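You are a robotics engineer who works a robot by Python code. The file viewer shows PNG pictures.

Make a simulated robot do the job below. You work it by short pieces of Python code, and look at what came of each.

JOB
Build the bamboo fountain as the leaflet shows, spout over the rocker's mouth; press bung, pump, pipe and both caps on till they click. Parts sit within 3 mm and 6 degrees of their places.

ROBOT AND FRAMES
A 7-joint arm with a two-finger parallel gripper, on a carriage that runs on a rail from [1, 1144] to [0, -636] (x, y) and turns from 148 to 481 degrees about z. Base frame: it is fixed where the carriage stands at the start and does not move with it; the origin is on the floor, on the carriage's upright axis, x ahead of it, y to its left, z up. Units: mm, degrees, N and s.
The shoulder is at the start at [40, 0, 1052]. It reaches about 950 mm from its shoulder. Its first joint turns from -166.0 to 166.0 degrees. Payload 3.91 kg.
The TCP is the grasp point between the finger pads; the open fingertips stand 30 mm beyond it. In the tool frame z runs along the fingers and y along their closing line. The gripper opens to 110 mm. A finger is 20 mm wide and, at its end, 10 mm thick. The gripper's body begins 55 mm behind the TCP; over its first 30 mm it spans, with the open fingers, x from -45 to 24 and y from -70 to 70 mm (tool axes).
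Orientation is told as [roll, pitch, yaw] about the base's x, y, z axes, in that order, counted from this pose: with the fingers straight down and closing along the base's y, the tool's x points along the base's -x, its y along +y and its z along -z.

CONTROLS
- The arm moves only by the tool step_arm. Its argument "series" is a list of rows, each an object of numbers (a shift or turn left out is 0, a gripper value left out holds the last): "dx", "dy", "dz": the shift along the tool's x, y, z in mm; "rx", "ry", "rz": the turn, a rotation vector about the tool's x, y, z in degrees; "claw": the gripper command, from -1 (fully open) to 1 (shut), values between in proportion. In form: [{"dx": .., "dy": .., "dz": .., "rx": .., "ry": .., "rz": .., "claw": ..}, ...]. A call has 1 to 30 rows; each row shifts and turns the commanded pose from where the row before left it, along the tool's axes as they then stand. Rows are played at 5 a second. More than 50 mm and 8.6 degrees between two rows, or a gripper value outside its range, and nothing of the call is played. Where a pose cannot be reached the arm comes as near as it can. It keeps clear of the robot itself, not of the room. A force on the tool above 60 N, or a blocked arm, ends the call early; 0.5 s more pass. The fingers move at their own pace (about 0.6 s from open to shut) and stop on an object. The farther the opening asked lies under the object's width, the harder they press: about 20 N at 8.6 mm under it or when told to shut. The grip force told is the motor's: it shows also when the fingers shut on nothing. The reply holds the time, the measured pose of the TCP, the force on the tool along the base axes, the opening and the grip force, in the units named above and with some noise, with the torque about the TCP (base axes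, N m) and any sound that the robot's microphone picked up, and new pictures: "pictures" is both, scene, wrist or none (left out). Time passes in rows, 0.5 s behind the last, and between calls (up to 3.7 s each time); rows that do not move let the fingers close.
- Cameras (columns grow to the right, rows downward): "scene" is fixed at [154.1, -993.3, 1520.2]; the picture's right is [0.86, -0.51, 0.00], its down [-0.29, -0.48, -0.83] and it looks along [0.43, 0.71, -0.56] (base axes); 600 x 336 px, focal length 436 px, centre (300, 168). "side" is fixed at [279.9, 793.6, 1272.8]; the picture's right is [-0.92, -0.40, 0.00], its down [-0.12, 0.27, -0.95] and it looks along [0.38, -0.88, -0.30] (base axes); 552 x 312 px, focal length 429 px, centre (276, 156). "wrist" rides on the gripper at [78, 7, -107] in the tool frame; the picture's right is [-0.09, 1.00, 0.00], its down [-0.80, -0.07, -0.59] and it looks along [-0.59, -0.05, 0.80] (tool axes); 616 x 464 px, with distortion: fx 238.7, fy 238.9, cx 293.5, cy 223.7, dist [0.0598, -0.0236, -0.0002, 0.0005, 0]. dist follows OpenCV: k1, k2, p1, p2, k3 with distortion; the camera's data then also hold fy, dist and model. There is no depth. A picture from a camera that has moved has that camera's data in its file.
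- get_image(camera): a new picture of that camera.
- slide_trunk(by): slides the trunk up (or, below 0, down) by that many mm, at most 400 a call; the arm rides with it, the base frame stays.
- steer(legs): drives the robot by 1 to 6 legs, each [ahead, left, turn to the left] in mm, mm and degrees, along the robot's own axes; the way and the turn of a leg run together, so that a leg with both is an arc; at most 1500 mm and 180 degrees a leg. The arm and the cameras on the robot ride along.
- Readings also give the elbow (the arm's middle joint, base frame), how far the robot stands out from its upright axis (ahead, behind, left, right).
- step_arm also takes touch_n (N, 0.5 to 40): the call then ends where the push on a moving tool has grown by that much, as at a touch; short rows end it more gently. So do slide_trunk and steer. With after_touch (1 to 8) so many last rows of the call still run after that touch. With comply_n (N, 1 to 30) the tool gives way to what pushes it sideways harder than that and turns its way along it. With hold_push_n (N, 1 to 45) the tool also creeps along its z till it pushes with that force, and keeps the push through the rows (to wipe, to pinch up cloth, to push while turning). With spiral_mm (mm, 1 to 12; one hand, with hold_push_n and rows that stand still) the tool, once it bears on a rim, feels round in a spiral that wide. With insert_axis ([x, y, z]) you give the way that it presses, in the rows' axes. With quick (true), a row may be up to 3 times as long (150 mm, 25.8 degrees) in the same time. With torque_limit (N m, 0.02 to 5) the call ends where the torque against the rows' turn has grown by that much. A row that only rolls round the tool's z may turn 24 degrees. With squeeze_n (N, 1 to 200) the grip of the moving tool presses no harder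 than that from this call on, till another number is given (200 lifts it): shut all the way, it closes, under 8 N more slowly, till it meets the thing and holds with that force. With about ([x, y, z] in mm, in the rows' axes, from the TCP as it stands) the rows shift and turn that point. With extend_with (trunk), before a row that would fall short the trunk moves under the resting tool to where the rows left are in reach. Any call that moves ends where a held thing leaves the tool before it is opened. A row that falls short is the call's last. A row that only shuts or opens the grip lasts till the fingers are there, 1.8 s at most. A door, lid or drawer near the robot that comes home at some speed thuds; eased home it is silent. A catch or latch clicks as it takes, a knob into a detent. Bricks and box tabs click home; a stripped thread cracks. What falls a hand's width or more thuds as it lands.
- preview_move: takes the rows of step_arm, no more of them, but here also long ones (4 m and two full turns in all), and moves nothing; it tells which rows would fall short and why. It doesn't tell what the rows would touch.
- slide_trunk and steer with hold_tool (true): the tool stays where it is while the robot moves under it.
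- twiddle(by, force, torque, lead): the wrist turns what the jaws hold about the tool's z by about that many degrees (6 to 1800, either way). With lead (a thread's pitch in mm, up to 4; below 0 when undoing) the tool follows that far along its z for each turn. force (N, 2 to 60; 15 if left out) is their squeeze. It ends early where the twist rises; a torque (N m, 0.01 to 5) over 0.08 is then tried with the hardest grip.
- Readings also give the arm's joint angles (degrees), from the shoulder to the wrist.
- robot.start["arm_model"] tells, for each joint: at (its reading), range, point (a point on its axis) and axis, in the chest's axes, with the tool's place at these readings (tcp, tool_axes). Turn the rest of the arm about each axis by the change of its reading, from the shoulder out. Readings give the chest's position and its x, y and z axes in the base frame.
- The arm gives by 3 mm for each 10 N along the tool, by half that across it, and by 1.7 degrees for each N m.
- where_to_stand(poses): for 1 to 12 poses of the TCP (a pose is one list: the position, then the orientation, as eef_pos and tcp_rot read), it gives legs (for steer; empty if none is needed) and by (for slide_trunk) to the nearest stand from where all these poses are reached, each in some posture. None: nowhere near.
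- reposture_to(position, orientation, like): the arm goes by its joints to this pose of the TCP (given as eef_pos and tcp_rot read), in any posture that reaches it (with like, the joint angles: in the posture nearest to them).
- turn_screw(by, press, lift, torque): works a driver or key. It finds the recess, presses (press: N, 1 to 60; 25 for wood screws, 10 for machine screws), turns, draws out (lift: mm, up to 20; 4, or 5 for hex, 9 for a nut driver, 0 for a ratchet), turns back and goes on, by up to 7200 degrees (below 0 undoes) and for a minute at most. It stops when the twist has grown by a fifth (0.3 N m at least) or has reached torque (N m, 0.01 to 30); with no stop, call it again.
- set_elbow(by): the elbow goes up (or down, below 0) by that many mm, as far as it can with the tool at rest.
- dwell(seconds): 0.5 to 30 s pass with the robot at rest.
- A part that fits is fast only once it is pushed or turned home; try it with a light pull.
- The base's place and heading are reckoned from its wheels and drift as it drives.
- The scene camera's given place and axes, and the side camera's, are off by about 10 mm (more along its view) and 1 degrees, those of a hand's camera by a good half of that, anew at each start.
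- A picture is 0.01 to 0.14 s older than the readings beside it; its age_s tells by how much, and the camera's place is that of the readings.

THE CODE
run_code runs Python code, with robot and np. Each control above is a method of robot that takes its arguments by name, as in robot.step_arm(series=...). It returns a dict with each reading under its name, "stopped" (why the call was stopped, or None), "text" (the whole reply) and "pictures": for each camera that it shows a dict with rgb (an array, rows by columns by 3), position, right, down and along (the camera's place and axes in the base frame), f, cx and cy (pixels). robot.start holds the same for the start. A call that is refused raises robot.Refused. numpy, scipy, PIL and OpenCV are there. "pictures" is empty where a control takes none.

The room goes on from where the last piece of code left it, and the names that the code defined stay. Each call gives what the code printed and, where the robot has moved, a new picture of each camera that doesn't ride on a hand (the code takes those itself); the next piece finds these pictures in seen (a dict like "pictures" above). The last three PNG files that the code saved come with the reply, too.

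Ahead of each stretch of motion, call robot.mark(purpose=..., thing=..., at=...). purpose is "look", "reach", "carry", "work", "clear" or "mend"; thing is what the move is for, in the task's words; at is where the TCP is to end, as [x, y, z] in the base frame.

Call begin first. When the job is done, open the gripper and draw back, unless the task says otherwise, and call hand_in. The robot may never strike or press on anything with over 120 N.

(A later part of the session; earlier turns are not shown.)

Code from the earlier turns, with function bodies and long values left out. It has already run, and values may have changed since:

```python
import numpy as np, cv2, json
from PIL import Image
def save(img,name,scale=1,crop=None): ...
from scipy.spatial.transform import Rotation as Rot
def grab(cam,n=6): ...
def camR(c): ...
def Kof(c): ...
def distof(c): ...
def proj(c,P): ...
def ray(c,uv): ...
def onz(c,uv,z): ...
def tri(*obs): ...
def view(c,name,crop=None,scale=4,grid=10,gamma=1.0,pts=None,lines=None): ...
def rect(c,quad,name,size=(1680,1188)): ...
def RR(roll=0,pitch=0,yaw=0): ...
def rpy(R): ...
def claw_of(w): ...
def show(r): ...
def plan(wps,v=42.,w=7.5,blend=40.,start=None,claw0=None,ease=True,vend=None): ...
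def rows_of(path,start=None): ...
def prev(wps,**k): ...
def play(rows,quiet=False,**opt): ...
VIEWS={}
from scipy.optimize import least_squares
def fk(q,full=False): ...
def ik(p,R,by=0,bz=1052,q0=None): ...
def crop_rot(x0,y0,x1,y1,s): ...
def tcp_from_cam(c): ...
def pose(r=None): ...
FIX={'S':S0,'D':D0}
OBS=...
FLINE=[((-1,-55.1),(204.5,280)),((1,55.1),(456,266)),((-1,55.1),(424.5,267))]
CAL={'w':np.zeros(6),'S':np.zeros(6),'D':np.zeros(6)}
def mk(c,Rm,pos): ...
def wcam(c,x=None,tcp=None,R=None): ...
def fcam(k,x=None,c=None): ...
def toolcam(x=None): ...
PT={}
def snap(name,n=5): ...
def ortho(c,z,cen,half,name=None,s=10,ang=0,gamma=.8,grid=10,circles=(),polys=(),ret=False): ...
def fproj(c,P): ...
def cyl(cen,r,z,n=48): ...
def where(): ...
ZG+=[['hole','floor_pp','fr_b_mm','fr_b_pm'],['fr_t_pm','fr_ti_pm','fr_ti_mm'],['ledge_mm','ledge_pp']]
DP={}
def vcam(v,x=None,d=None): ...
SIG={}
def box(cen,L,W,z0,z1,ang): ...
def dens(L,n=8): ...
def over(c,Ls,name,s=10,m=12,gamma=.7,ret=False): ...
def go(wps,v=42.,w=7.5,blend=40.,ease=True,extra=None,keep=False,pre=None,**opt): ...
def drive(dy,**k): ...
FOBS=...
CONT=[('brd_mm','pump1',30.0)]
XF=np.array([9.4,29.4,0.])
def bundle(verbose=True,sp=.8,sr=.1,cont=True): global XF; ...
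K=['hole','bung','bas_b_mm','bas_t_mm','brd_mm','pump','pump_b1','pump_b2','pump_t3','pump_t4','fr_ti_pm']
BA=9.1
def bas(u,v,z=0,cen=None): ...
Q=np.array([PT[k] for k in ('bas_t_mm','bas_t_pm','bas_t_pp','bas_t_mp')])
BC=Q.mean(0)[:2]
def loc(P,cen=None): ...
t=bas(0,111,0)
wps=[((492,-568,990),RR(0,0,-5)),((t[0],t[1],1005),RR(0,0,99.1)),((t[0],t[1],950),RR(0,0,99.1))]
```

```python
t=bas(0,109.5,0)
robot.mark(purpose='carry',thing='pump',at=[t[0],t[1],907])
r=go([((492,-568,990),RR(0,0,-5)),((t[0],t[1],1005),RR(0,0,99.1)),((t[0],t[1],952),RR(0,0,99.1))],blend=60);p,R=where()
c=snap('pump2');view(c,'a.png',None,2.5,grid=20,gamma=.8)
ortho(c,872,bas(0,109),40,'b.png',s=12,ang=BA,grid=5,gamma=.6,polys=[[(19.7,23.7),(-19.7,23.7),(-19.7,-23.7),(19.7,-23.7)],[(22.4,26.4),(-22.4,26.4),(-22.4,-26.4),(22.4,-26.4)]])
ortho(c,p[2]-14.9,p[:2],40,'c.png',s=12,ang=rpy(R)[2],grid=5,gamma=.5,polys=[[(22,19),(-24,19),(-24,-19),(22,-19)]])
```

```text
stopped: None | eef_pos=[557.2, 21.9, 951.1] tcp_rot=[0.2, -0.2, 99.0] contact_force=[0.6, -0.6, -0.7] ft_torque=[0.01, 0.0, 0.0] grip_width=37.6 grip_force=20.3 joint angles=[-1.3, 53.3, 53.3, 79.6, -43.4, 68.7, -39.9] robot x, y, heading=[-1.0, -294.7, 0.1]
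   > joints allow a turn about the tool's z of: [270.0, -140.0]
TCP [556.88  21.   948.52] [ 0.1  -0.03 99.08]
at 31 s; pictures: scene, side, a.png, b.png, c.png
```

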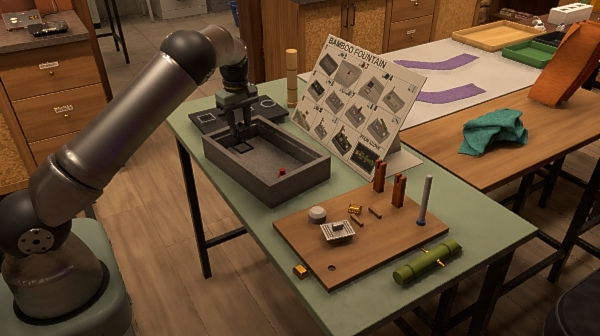

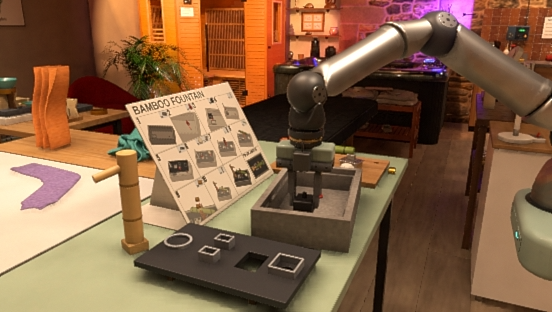

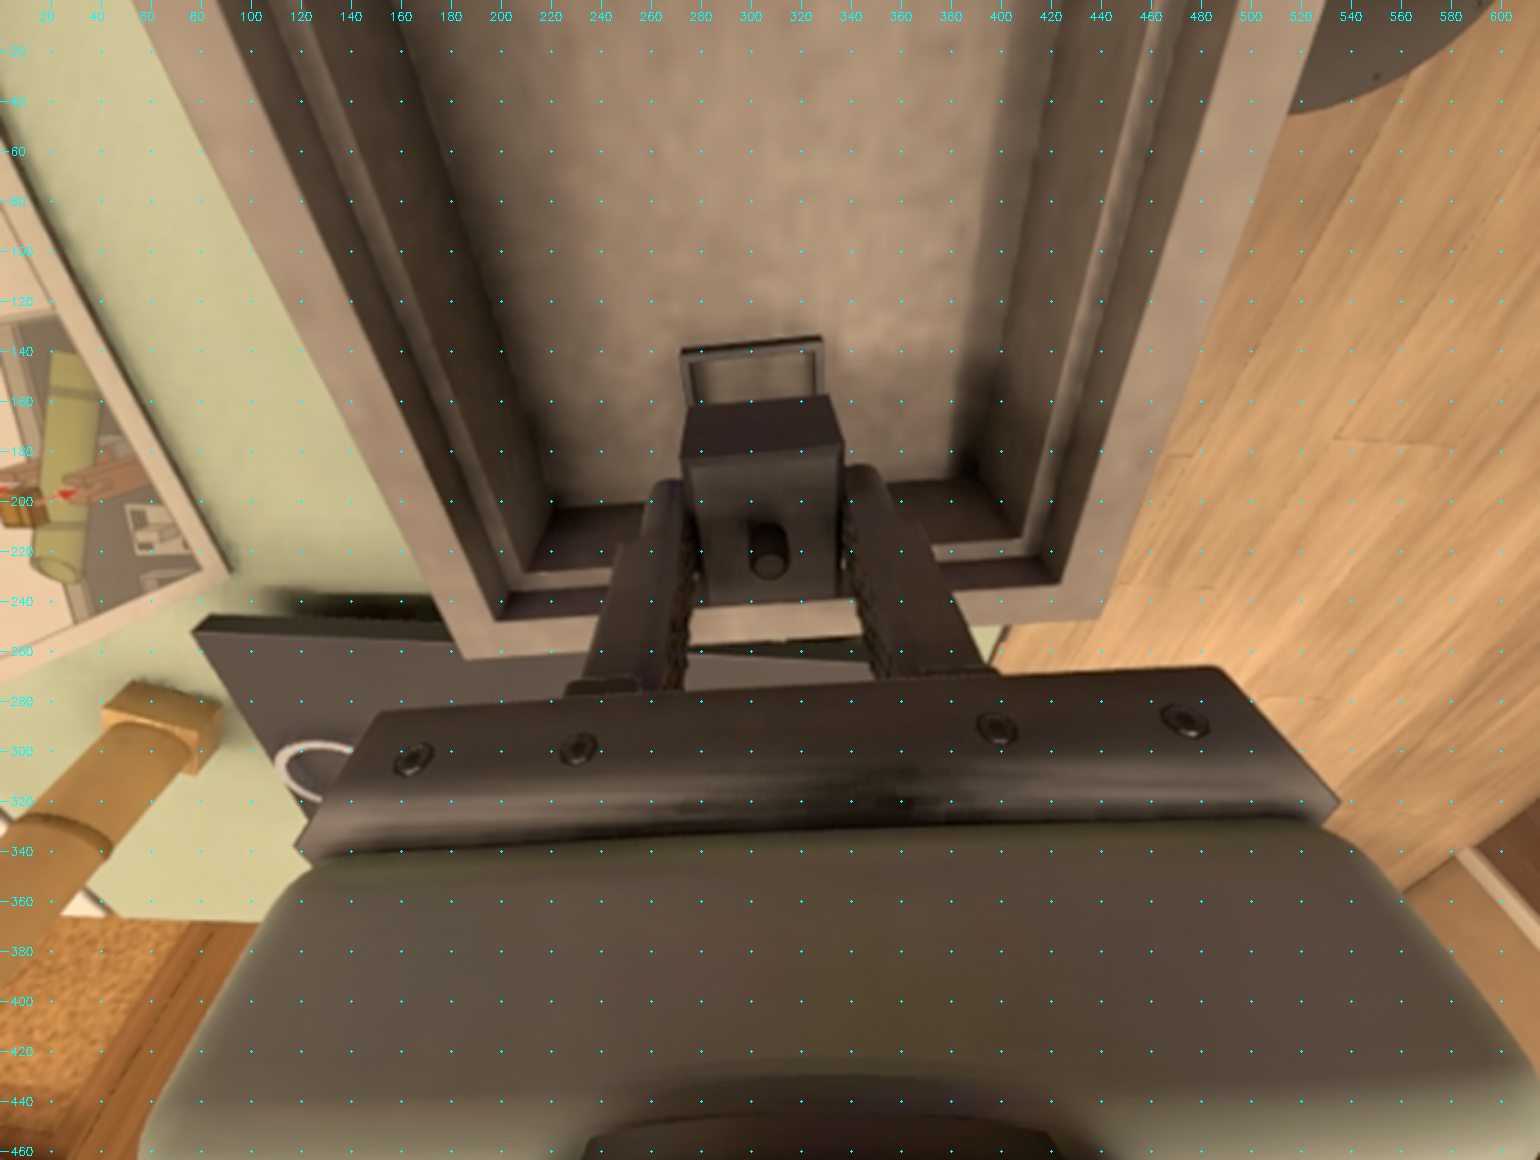

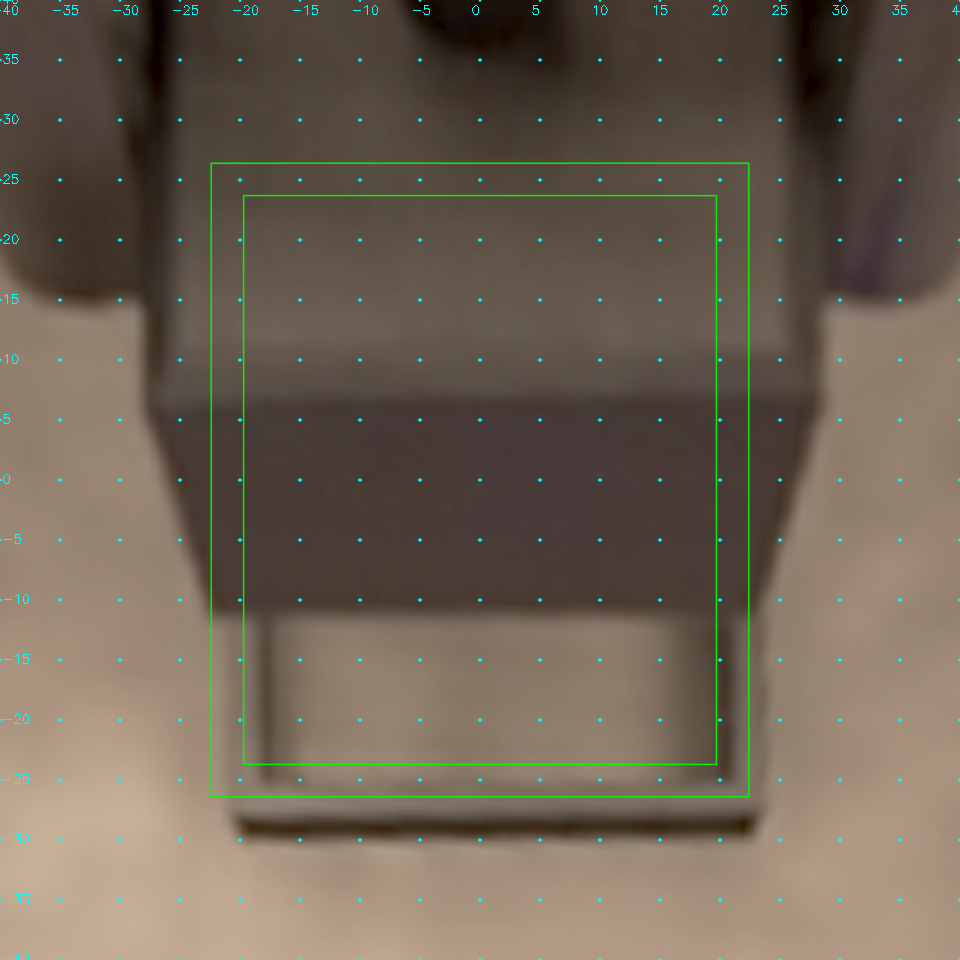

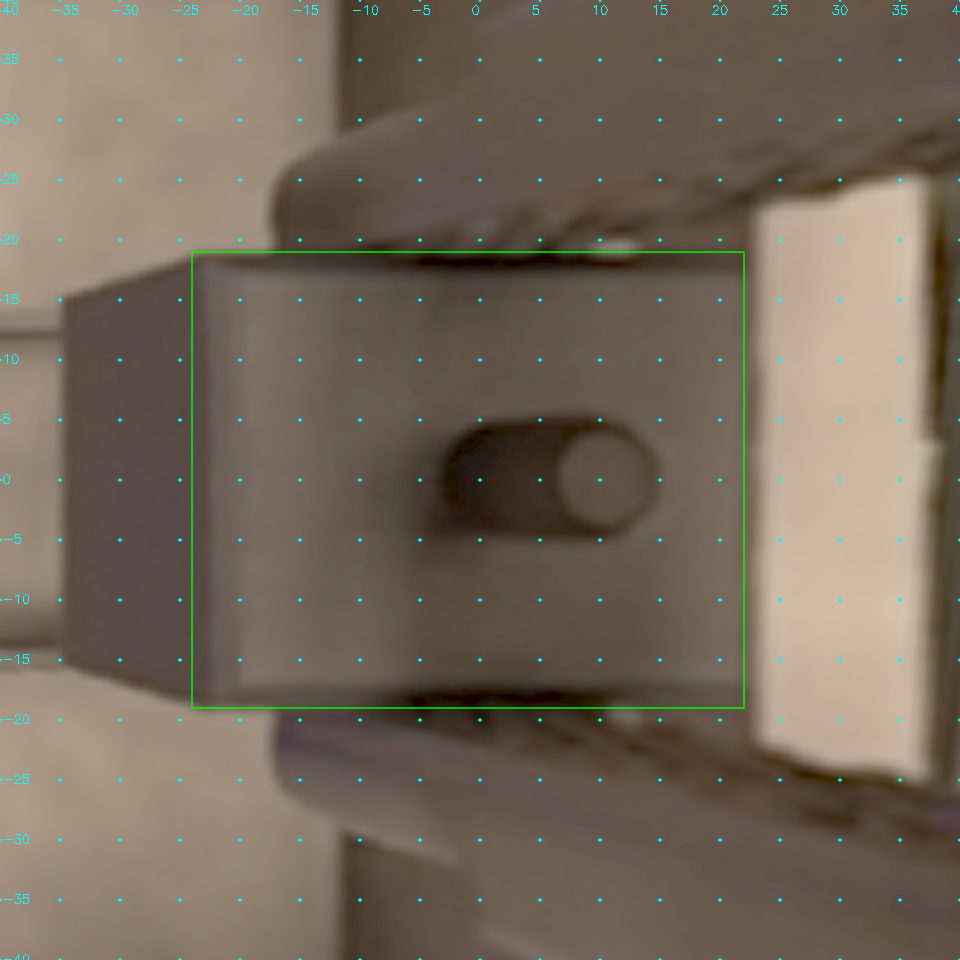

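```python
view(c,'a.png',(170,185,290,275),10,gamma=.6)
view(c,'b.png',(355,175,455,265),10,gamma=.6)
a=c['rgb'];view(c,'c.png',(260,125,345,190),14,gamma=.6)
```

```text
at 31 s; pictures: a.png, b.png, c.png
```

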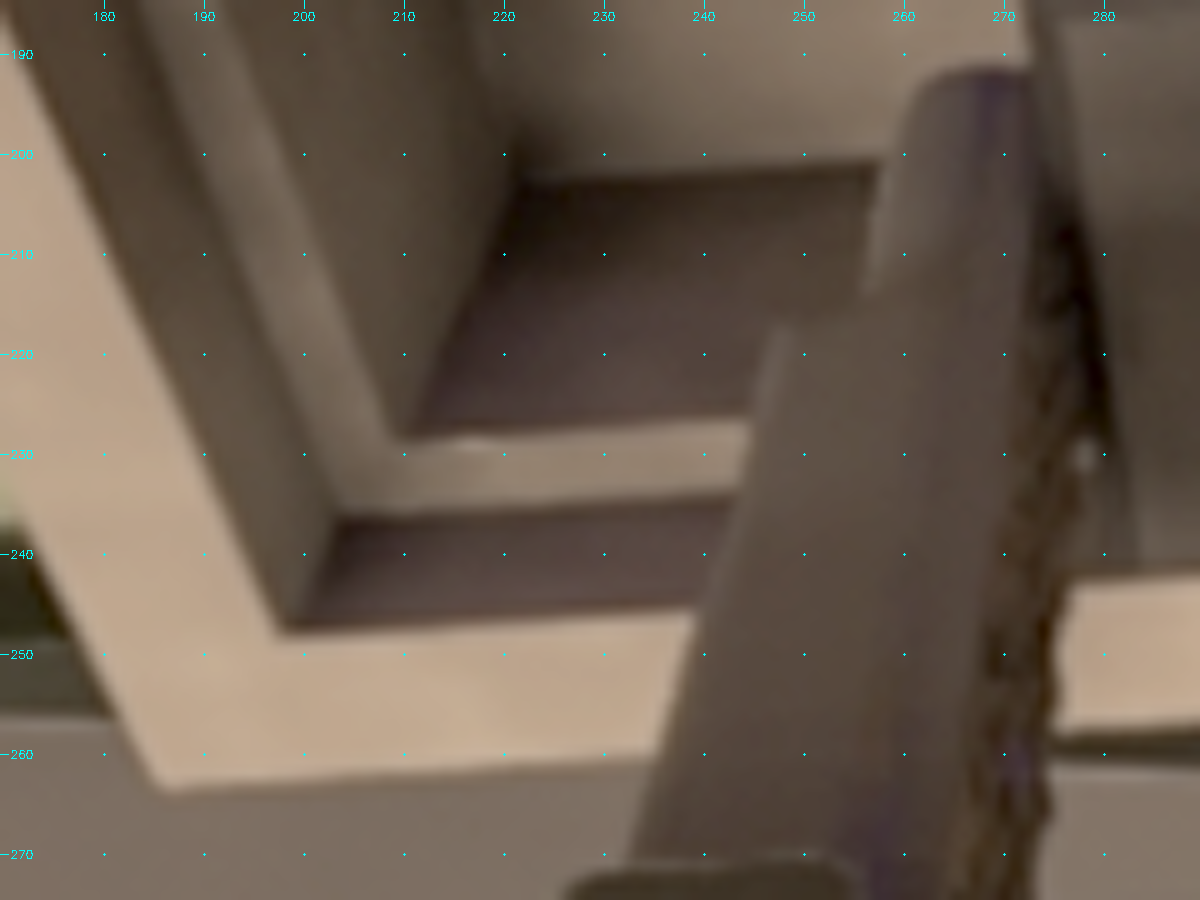

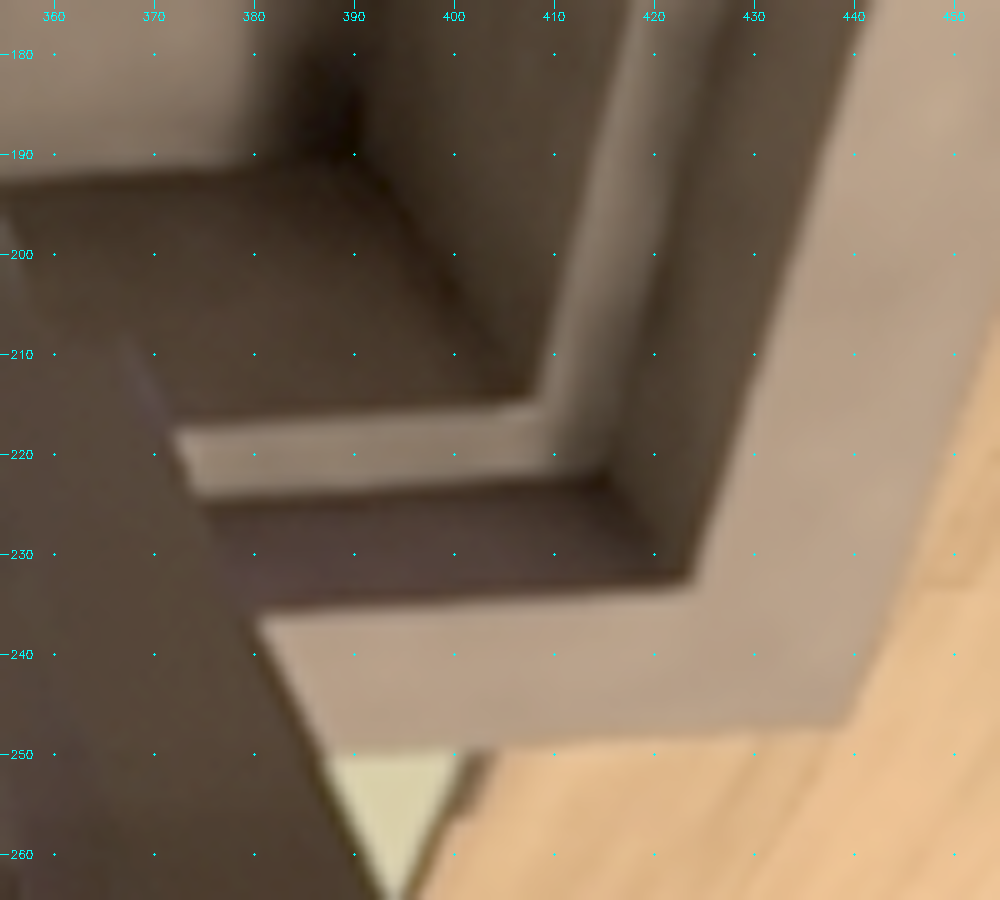

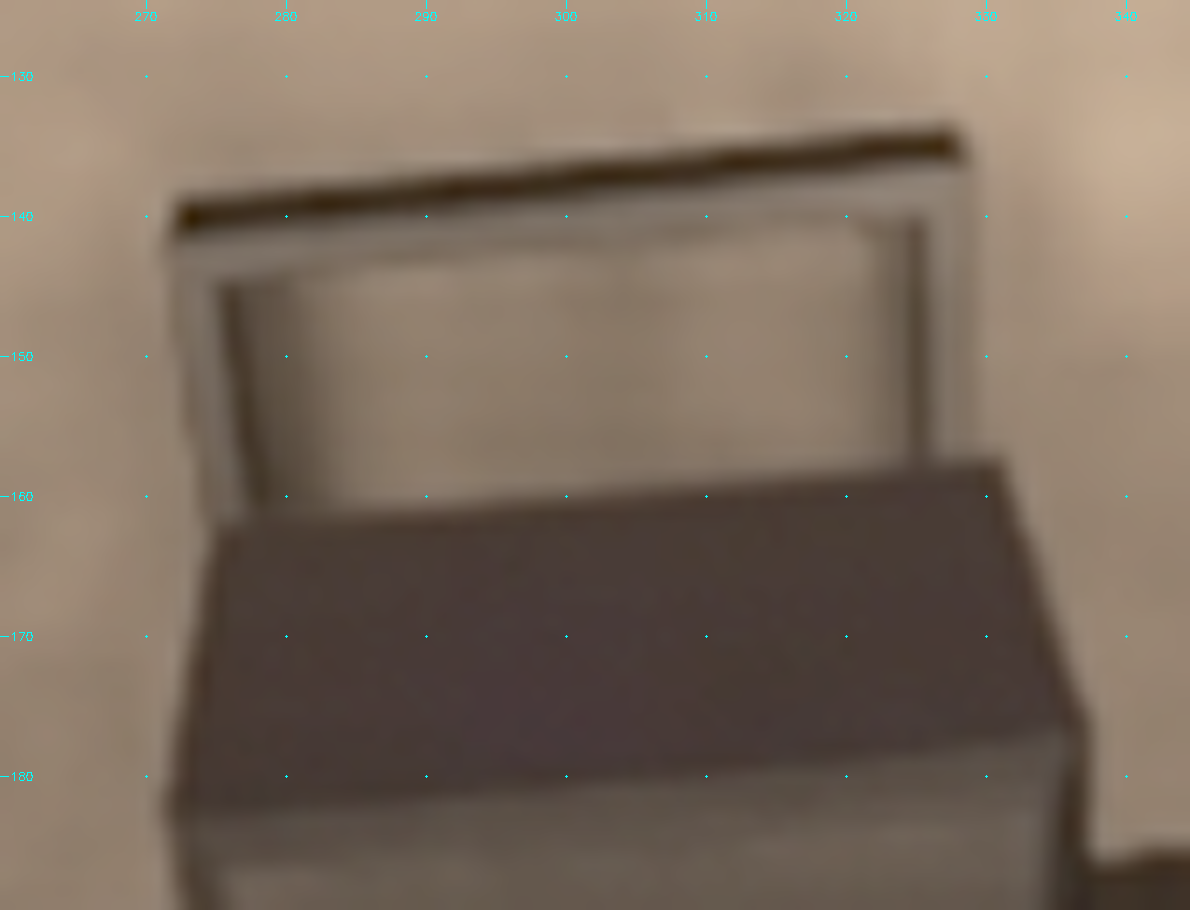

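```python
OBS['bas_t_pp']['pump2']=(185.3,264);OBS['bas_t_mp']['pump2']=(439.5,247)
OBS['ledge_pp']['pump2']=(209.7,228.7);OBS['floor_pp']['pump2']=(221.7,203)
OBS['fr_b_pm']['pump2']=(272.2,138.5);OBS['fr_b_mm']['pump2']=(328,133.7);OBS['fr_ti_pm']['pump2']=(275,144.8);OBS['fr_ti_mm']['pump2']=(325.5,140)
OBS['lid_pm']['pump2']=(76.3,252);OBS['leafBL']['pump2']=(92,228.5)
OBS['rim_in_pp']={'pump2':(197.3,248.3),'S':(257.7,118),'D':(260.5,205.7)};ZG[0].append('rim_in_pp')
OBS['rim_in_mp']={'pump2':(424,233),'W0':(532.7,265.3),'S':(208.7,136.3),'D':(343,216)};ZG[0].append('rim_in_mp')
del OBS['brd_bot_mm']['bung0']
SIG['pump2']=np.array([2,2,1.2,.1,.1,.2])
bundle(['fr_ti_pm','fr_ti_mm','rim_in_pp','rim_in_mp','rim_in_mm','bas_t_pp','bas_t_mp','bas_t_mm','bas_t_pm','floor_pp'])
def tp(v): return VIEWS[v]['tcp']+DP.get(v,np.zeros(6))[:3], Rot.from_rotvec(np.radians(DP.get(v,np.zeros(6))[3:])).as_matrix()@VIEWS[v]['R']
p1,R1=tp('pump1');p2,R2=tp('pump2')
for k in ['pump','pump_b1','pump_b2','pump_t3','pump_t4']:
    t=R1.T@(PT[k]-p1);print(k,t,loc(p2+R2@t))
for k in ['fr_ti_pm','fr_ti_mm','fr_b_pm','fr_b_mm','rim_in_pp','rim_in_mp','rim_in_mm','hole']:print(k,loc(PT[k]))
print(loc(p2),rpy(R2))
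```

```text
{'w': array([ 6.1 , -6.95, -3.88, -0.48,  0.2 ,  0.28]), 'S': array([-14.  , -15.99,  12.58,   0.33,   0.08,  -1.03]), 'D': array([ 2.71,  3.24,  4.84, -0.21,  0.19,  0.82])} [ 9.57 29.3   0.9 ] sd [0.36 0.23 0.64 0.09 0.07 0.06] cost 107.78212280048434 271
contact brd_mm 0.0817014907365774
F [-0.04 -0.11  0.15  0.41  0.26  0.01 -0.05  0.17  0.16  0.2  -0.35  0.29 -0.03  0.29  0.16  0.01 -0.12 -0.77 -0.19 -0.28  0.23 -0.64]
A [ 0.11 -0.23  0.08 -0.    0.03 -0.  ]
B [ 0.    0.11  0.33 -0.05 -0.    0.07]
W0 [ 0.36  0.56 -0.49  0.03 -0.01  0.  ]
bung0 [ 0.06 -0.85 -0.03 -0.03 -0.01 -0.03]
bung1 [-0.18  0.2   0.65  0.03 -0.01  0.03]
bung2 [-0.2   0.97 -0.43 -0.04  0.06 -0.01]
bung3 [-0.18 -0.93 -0.45 -0.04 -0.01 -0.08]
pump0 [ 1.46 -0.81  0.48  0.02 -0.04 -0.01]
pump1 [ 0.13 -0.65 -0.24 -0.02  0.01  0.06]
pump2 [-1.05  1.89  0.12  0.01  0.02 -0.03]
bas_t_mm [ 501.3  -260.34  921.33] {'S': [-0.0, 0.2], 'D': [0.7, 0.4], 'A': [0.2, 0.5], 'bung2': [-0.1, 0.0], 'bung3': [0.1, -0.1]}
bas_t_pm [ 697.56 -229.02  921.34] {'S': [0.2, -0.3], 'D': [-1.0, 0.5], 'A': [0.2, -0.6], 'B': [-0.2, 0.1]}
bas_t_pp [647.13  87.61 921.3 ] {'S': [0.4, 0.1], 'D': [-0.1, -0.4], 'pump2': [0.1, 0.1]}
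bas_t_mp [451.24  54.77 921.3 ] {'S': [-0.4, -0.1], 'D': [-0.2, -0.1], 'W0': [-0.5, 0.0], 'pump2': [0.1, 0.2]}
leafBL [773.18 114.67 852.93] {'S': [-0.2, 0.4], 'A': [-0.1, -0.2], 'B': [-0.5, -0.2], 'pump2': [-0.1, 1.5]}
brd_mp [ 474.87 -316.63  864.87] {'S': [-0.1, -0.8], 'D': [-0.5, -1.2], 'A': [0.1, 0.1], 'W0': [0.6, 0.3], 'bung0': [0.0, -0.1], 'pump0': [-0.5, -0.3]}
rim_in_mm [ 513.39 -243.39  921.33] {'bung2': [0.5, 0.0], 'bung3': [-0.2, -0.0], 'A': [-0.2, 0.0]}
floor_pp [630.35  63.91 863.25] {'bung2': [-0.0, -0.9], 'A': [-0.1, 0.4], 'S': [0.0, 0.0], 'pump2': [-0.3, 0.1]}
fr_ti_pm [580.12   2.45 870.58] {'bung2': [0.0, 0.3], 'bung3': [-0.1, -0.1], 'pump2': [0.2, 0.1]}
fr_ti_mm [541.14  -4.09 870.55] {'bung2': [0.0, 0.2], 'bung3': [0.0, -0.0], 'pump2': [0.1, -0.0]}
rim_in_pp [634.83  69.34 921.36] {'pump2': [0.1, -0.3], 'S': [-0.5, -0.6], 'D': [-0.5, 0.2]}
rim_in_mp [467.94  42.31 921.33] {'pump2': [-0.1, -0.0], 'W0': [-0.1, -0.2], 'S': [-0.2, -0.1], 'D': [0.1, -0.3]}
pump [ 1.03  0.22 -0.03] [ -0.61 109.53 948.67]
pump_b1 [ 23.61 -18.88  43.28] [ 18.39  86.97 905.31]
pump_b2 [23.73 18.72 43.37] [-19.21  86.89 905.29]
pump_t3 [-21.88 -18.7   13.41] [ 18.31 132.43 935.21]
pump_t4 [-21.6   18.88  13.5 ] [-19.27 132.19 935.2 ]
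fr_ti_pm [ 20.37  86.53 870.58]
fr_ti_mm [-19.15  86.24 870.55]
fr_b_pm [ 22.94  83.6  863.23]
fr_b_mm [-21.69  83.75 863.2 ]
rim_in_pp [ 84.98 143.93 921.36]
rim_in_mp [-84.09 143.63 921.33]
rim_in_mm [ -84.4  -145.66  921.33]
hole [  0.1  -80.75 863.19]
[ -0.38 110.56 948.64] [ 0.11 -0.04 99.05]
at 31 s; pictures: none, as the robot has not moved
```

```python
p,R=pose();d=bas(1.0,0.1)-bas(0,0)
Rt=RR(0,0,99.15)
r=go([(p+d+[0,0,-29],Rt)],v=16)
r=go([(p+d+[0,0,-39],Rt)],v=2.5,ease=False,keep=True,touch_n=5);q,_=where();print('sunk',p[2]-q[2])
if not r['stopped']:
    robot.mark(purpose='work',thing='pump',at=list(p+d+[0,0,-42]))
    r=play([dict(dz=1.5)]*10,touch_n=24);q,_=where();print('sunk',p[2]-q[2])
```

```text
stopped: None | eef_pos=[557.1, 23.2, 919.8] tcp_rot=[0.2, -0.2, 98.9] contact_force=[-0.9, -0.4, -2.0] ft_torque=[-0.02, -0.01, 0.02] grip_width=37.6 grip_force=20.2 joint angles=[-2.0, 55.2, 51.6, 80.5, -44.6, 65.9, -39.2] robot x, y, heading=[-1.0, -294.7, 0.1]
   > joints allow a turn about the tool's z of: [270.0, -140.0]
stopped: None | eef_pos=[557.3, 21.6, 910.6] tcp_rot=[0.3, -0.2, 98.9] contact_force=[-0.5, 0.7, -0.8] ft_torque=[-0.01, 0.01, 0.02] grip_width=37.6 grip_force=20.0 joint angles=[-2.2, 55.9, 51.0, 80.7, -45.0, 64.9, -38.9] robot x, y, heading=[-1.0, -294.8, 0.1]
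   > joints allow a turn about the tool's z of: [270.0, -140.0]
TCP [557.36  21.77 910.57] [ 0.2  -0.07 98.95]
sunk 37.94937774272171
stopped: stopped in row 10: the force on the tool changed by as much as was asked; the commanded pose now lies on the row's line, as far along as the tool got | eef_pos=[557.9, 22.6, 910.8] tcp_rot=[-0.3, -0.1, 99.1] contact_force=[-2.5, -3.4, 0.7] ft_torque=[0.02, -0.04, 0.05] grip_width=37.6 grip_force=20.1 joint angles=[-2.4, 55.6, 50.6, 81.1, -45.1, 64.4, -38.9] robot x, y, heading=[-1.0, -294.8, 0.1]
   > joints allow a turn about the tool's z of: [270.0, -140.0]
   > heard: snap
   > stopped in row 10: the force on the tool changed by as much as was asked; the commanded pose now lies on the row's line, as far along as the tool got
TCP [557.22  22.14 909.31] [-0.26  0.01 99.03]
sunk 39.21170115708958
at 36 s; pictures: scene, side
```

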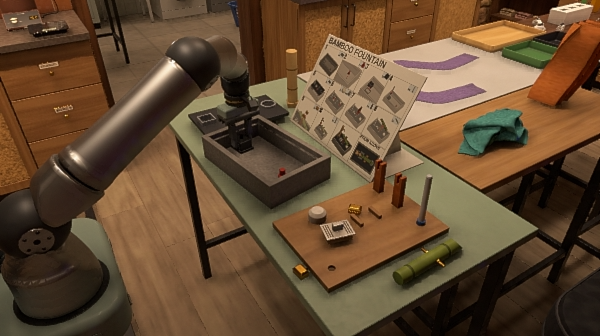

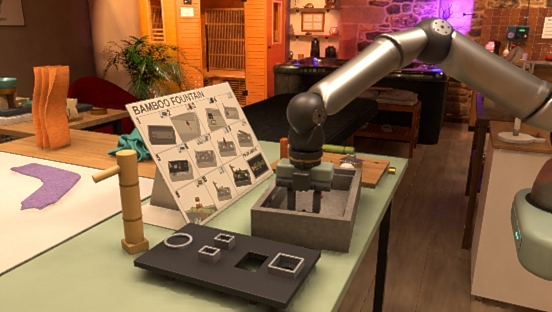

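```python
r=play([dict(dz=-1.5),dict(dz=-1.5),{},{}]);where()
c=snap('pump3');view(c,'a.png',(225,125,395,285),6,gamma=.6)
```

```text
stopped: None | eef_pos=[557.9, 22.7, 910.8] tcp_rot=[-0.3, 0.0, 99.1] contact_force=[-1.2, -0.4, -7.1] ft_torque=[0.24, -0.16, -0.03] grip_width=37.6 grip_force=19.6 joint angles=[-2.4, 55.6, 50.6, 81.1, -45.1, 64.4, -38.9] robot x, y, heading=[-1.0, -294.7, 0.1]
   > mean force: [-1.18, -1.35, -6.04]
   > joints allow a turn about the tool's z of: [270.0, -140.0]
TCP [557.26  22.18 909.4 ] [-0.21  0.09 99.02]
at 37 s; pictures: scene, side, a.png
```

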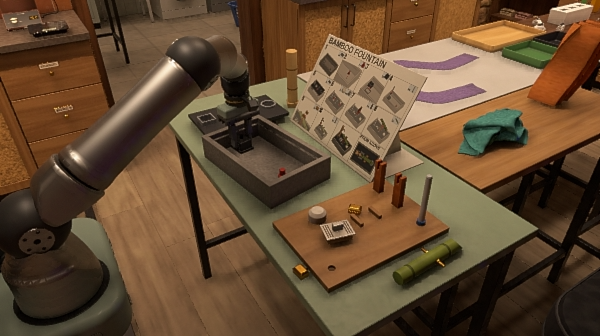

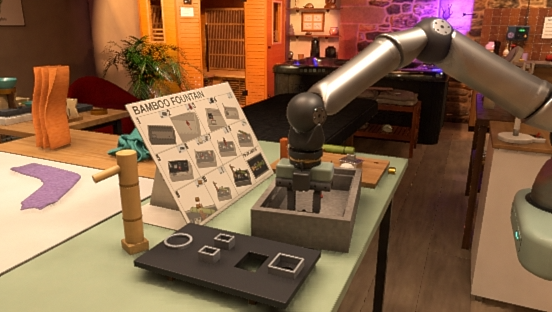

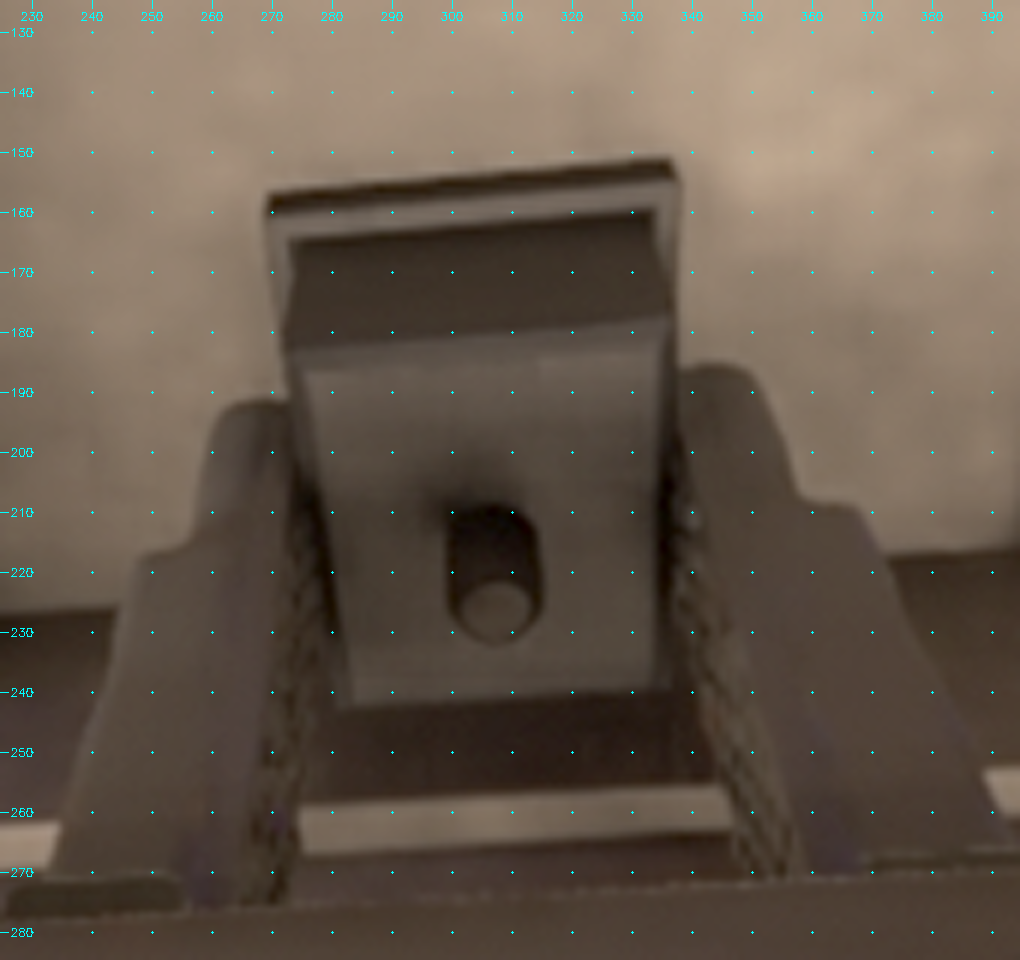

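```python
OBS['fr_b_pm']['pump3']=(269.2,157);OBS['fr_b_mm']['pump3']=(336.3,150.8);OBS['fr_ti_pm']['pump3']=(272.5,164.7);OBS['fr_ti_mm']['pump3']=(333.7,159.2)
SIG['pump3']=np.array([2,2,1.2,.1,.1,.2])
view(VIEWS['pump3'],'a.png',None,2.5,grid=20,gamma=.7)
pp=PT['pipe'];print(pp)
def pipem(c0,z0=864.5,L=133,r=6.3,rc=8.7,hc=12): 
    return [cyl(c0,rc,z0),cyl(c0,rc,z0+hc),cyl(c0,r,z0+hc),cyl(c0,r,z0+L)]
ims=[]
for cc,s in ((fcam('S'),12),(fcam('D'),14),(vcam('A'),10),(vcam('bung2'),7)):
    L=[fproj(cc,l) for l in pipem(pp)];a=np.concatenate(L[:3] if cc['f']<300 else L)
    m=22 if cc['f']<300 else 8
    view(cc,'t.png',(a[:,0].min()-m,a[:,1].min()-m,a[:,0].max()+m,a[:,1].max()+m),s,lines=L,gamma=.8);ims.append(np.array(Image.open('t.png')))
def tile(ims,name):
    h=max(i.shape[0] for i in ims);Image.fromarray(np.hstack([np.pad(i,((0,h-i.shape[0]),(0,6),(0,0))) for i in ims])).save(name)
import os;os.remove('t.png')
tile(ims,'b.png')
```

```text
[ 760.33 -501.53  998.74]
at 37 s; pictures: a.png, b.png
```

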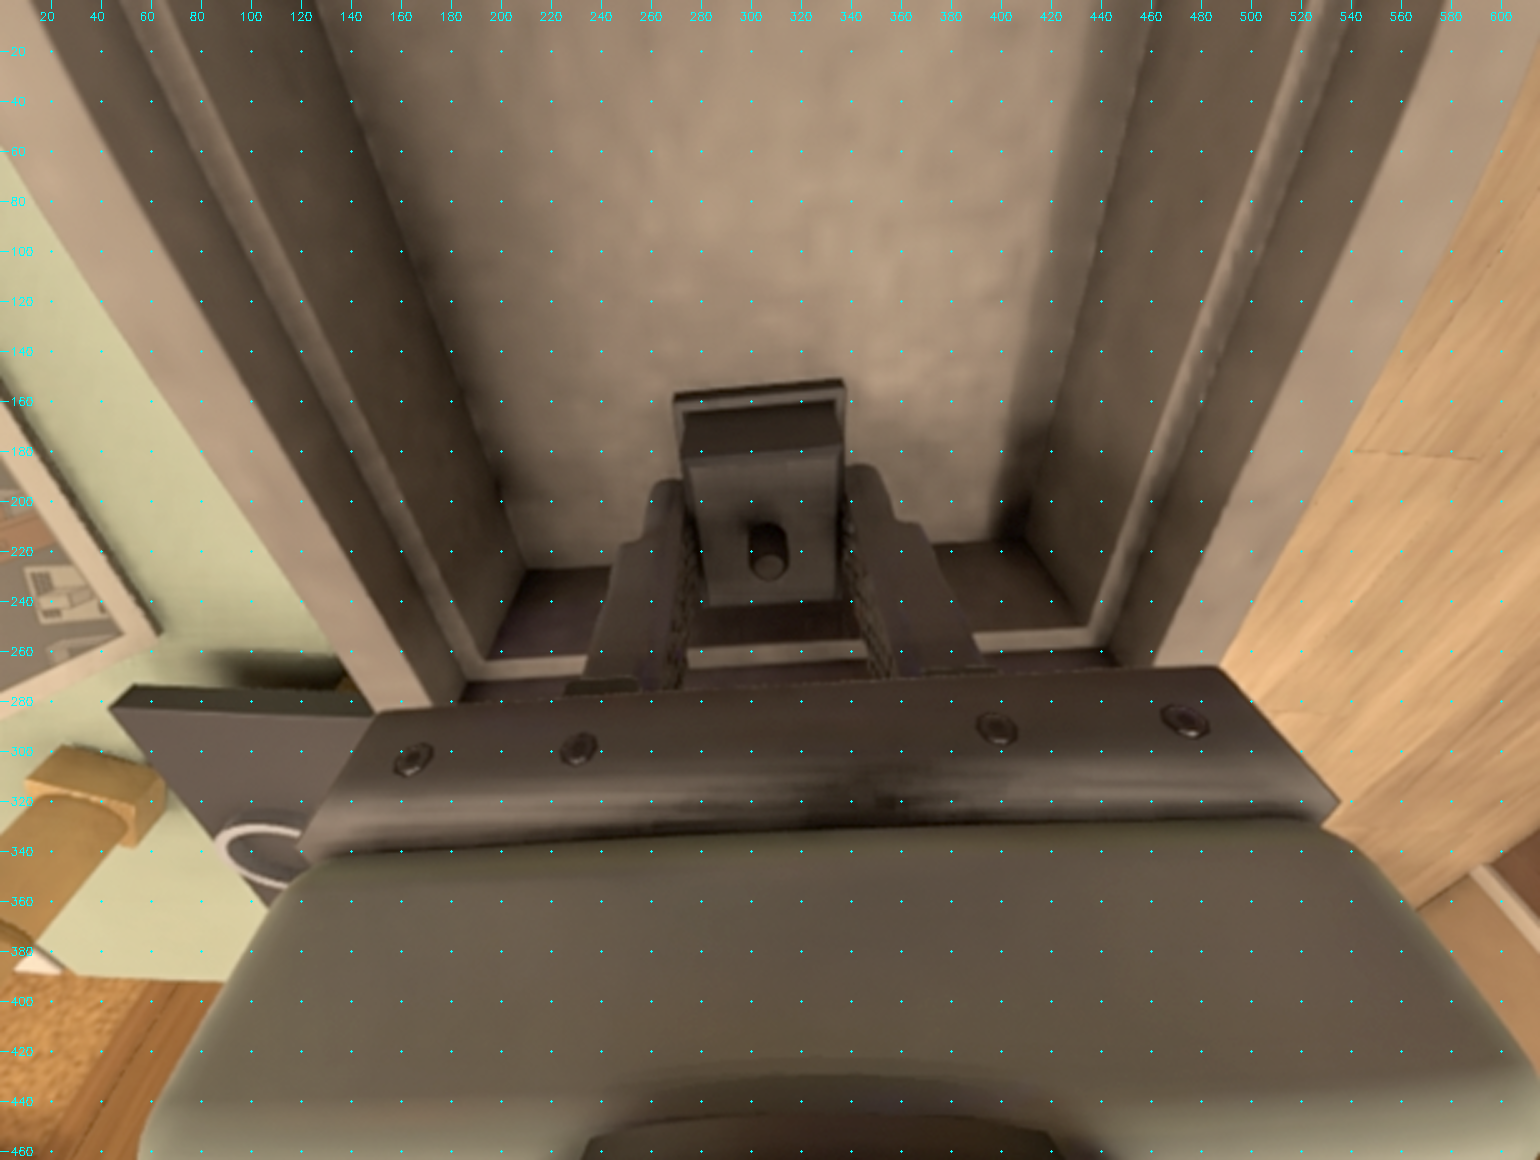

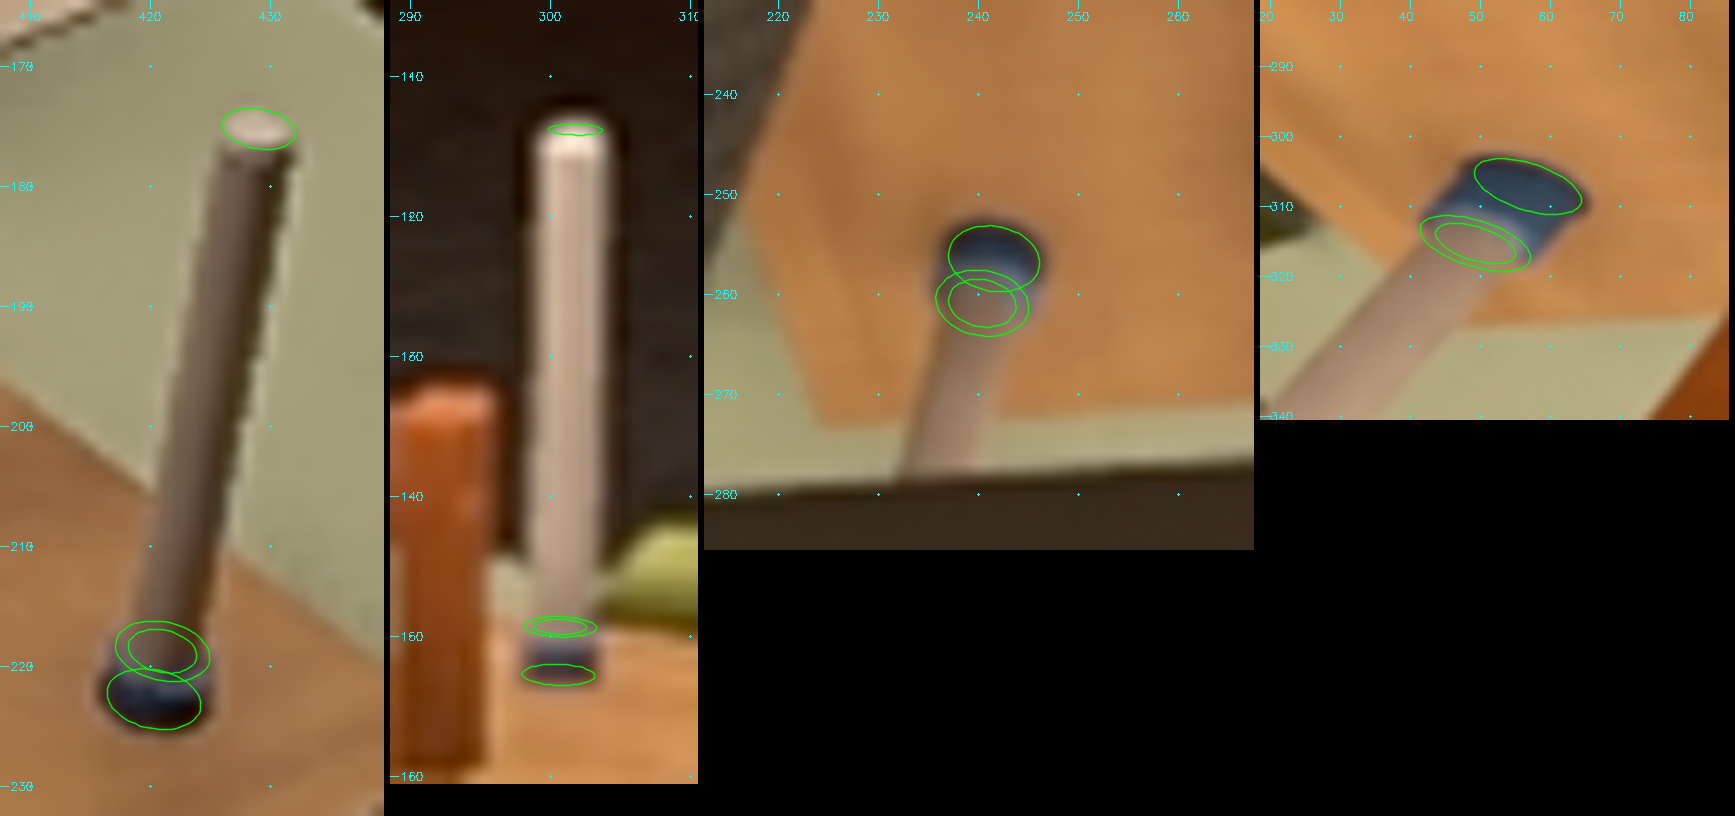

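```python
OBS['ledge_pp']['pump3']=(193.5,263.7);OBS['floor_pp']['pump3']=(209.5,227);OBS['lid_pm']['pump3']=(43.3,283)
del OBS['leafBL']['pump2']
bundle(['fr_ti_pm','fr_b_pm','hole'])
p1,R1=tp('pump1');p3,R3=tp('pump3')
for k in ['pump','pump_b1','pump_b2','pump_t3','pump_t4']:
    t=R1.T@(PT[k]-p1);print(k,p3+R3@t,loc(p3+R3@t))
NOZ=p3+R3@(R1.T@(PT['pump']-p1))
Rp=RR(0,-25,-14);gc=np.array([760.2,-501.5,943]);tg=gc-10*Rp[:,2];hv=tg-75*Rp[:,2]
print(tg,hv)
wps=[((557.5,21,990),RR(0,0,99),claw_of(56)),((640,-380,1065),RR(0,-20,0),claw_of(50)),(hv,Rp,claw_of(50))]
prev(wps+[(tg,Rp),(tg+[0,0,80],Rp)],blend=70)
```

```text
{'w': array([ 6.11, -7.01, -3.75, -0.45,  0.18,  0.25]), 'S': array([-14.81, -15.9 ,  12.47,   0.31,   0.03,  -0.99]), 'D': array([ 2.26,  3.43,  5.41, -0.2 ,  0.22,  0.8 ])} [ 9.56 29.3   0.88] sd [0.36 0.22 0.64 0.09 0.07 0.06] cost 105.86432549418458 283
contact brd_mm 0.09684296532884673
F [-0.07 -0.08  0.14  0.45  0.27 -0.03 -0.04  0.13  0.15  0.19 -0.33  0.3  -0.04  0.27  0.16  0.03 -0.12 -0.79 -0.22 -0.28  0.26 -0.64]
A [-0.01 -0.24  0.11 -0.02  0.   -0.  ]
B [ 0.02  0.13  0.59 -0.02 -0.01  0.06]
W0 [ 0.37  0.56 -0.65  0.01 -0.    0.01]
bung0 [ 0.1  -0.84  0.04 -0.03 -0.01 -0.02]
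bung1 [-0.12  0.21  0.69  0.03 -0.01  0.03]
bung2 [-0.16  0.89 -0.4  -0.05  0.05 -0.01]
bung3 [-0.13 -1.   -0.35 -0.03 -0.01 -0.08]
pump0 [ 1.47 -0.76  0.42  0.02 -0.03 -0.01]
pump1 [ 0.2  -0.57 -0.27 -0.02  0.01  0.05]
pump2 [-0.99  1.53  0.19 -0.01  0.03 -0.09]
pump3 [-0.75  0.67 -0.68 -0.01  0.05  0.08]
bas_t_pm [ 697.84 -228.89  921.33] {'S': [0.2, -0.3], 'D': [-1.1, 0.5], 'A': [0.2, -0.5], 'B': [-0.3, 0.1]}
hole [ 586.49 -166.03  863.69] {'D': [0.4, -0.2], 'A': [0.4, 0.1], 'bung2': [-0.1, 0.1]}
brd_mp [ 475.   -316.62  864.82] {'S': [-0.1, -0.8], 'D': [-0.5, -1.1], 'A': [0.1, 0.1], 'W0': [0.6, 0.3], 'bung0': [0.0, -0.1], 'pump0': [-0.5, -0.4]}
floor_pp [630.42  63.06 863.79] {'bung2': [-0.3, -0.7], 'A': [-0.4, 0.4], 'S': [0.1, 0.0], 'pump2': [-0.6, 0.0], 'pump3': [0.5, 0.9]}
fr_b_pm [583.06  -0.45 863.73] {'bung2': [0.2, -0.2], 'bung3': [0.2, 0.0], 'A': [-0.4, -0.1], 'pump2': [-0.1, 0.1], 'pump3': [-0.1, -0.4]}
fr_ti_pm [580.1    1.97 871.05] {'bung2': [0.1, 0.3], 'bung3': [-0.1, -0.1], 'pump2': [0.1, 0.2], 'pump3': [0.1, -0.0]}
pump [556.46  21.82 908.69] [  0.08 109.4  908.69]
pump_b1 [578.99   2.49 865.51] [ 19.27  86.75 865.51]
pump_b2 [541.89  -3.56 865.32] [-18.33  86.65 865.32]
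pump_t3 [571.56  47.39 895.3 ] [ 19.03 132.26 895.3 ]
pump_t4 [534.51  41.19 895.11] [-18.54 132.   895.11]
[ 756.1  -500.48  952.06] [ 725.34 -492.81 1020.04]
24 rows
every row is in reach
at 37 s; pictures: scene, side
```

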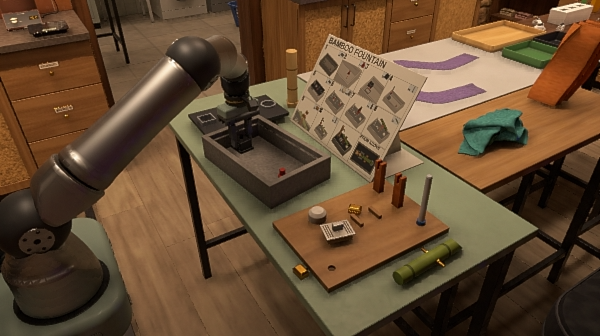

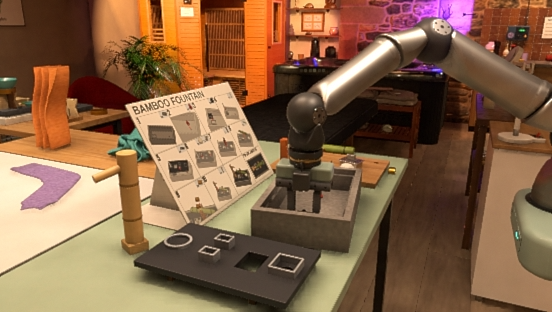

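```python
robot.mark(purpose='clear',thing='pump',at=[557.5,21,990])
play([dict(claw=claw_of(54))],quiet=True)
robot.mark(purpose='reach',thing='pipe',at=list(tg))
r=go([((557.5,21,1000),RR(0,0,97),claw_of(56)),(hv-50*Rp[:,2],Rp,claw_of(50)),(hv,Rp,claw_of(50))],blend=55);p,R=where()
c=snap('pipe0');view(c,'a.png',None,2.5,grid=20,gamma=.8)
def pipem(c0,z0=864.5,L=134,r=7.2,rc=10,hc=9): 
    return [cyl(c0,rc,z0),cyl(c0,rc,z0+hc),cyl(c0,r,z0+hc),cyl(c0,r,z0+L-3)]
over(c,pipem(gc),'b.png',s=8,m=30,gamma=.8)
```

```text
stopped: None | eef_pos=[726.8, -491.5, 1023.3] tcp_rot=[-0.4, -24.9, -13.5] contact_force=[0.2, 0.4, 0.1] ft_torque=[0.01, -0.01, 0.0] grip_width=49.8 grip_force=0.0 joint angles=[32.4, 44.5, 29.4, 70.6, -28.2, 45.9, 14.4] robot x, y, heading=[-1.0, -294.7, 0.1]
   > joints allow a turn about the tool's z of: [200.0, -200.0]
TCP [ 727.62 -492.19 1023.8 ] [ -0.5  -24.76 -13.58]
at 43 s; pictures: scene, side, a.png, b.png
```

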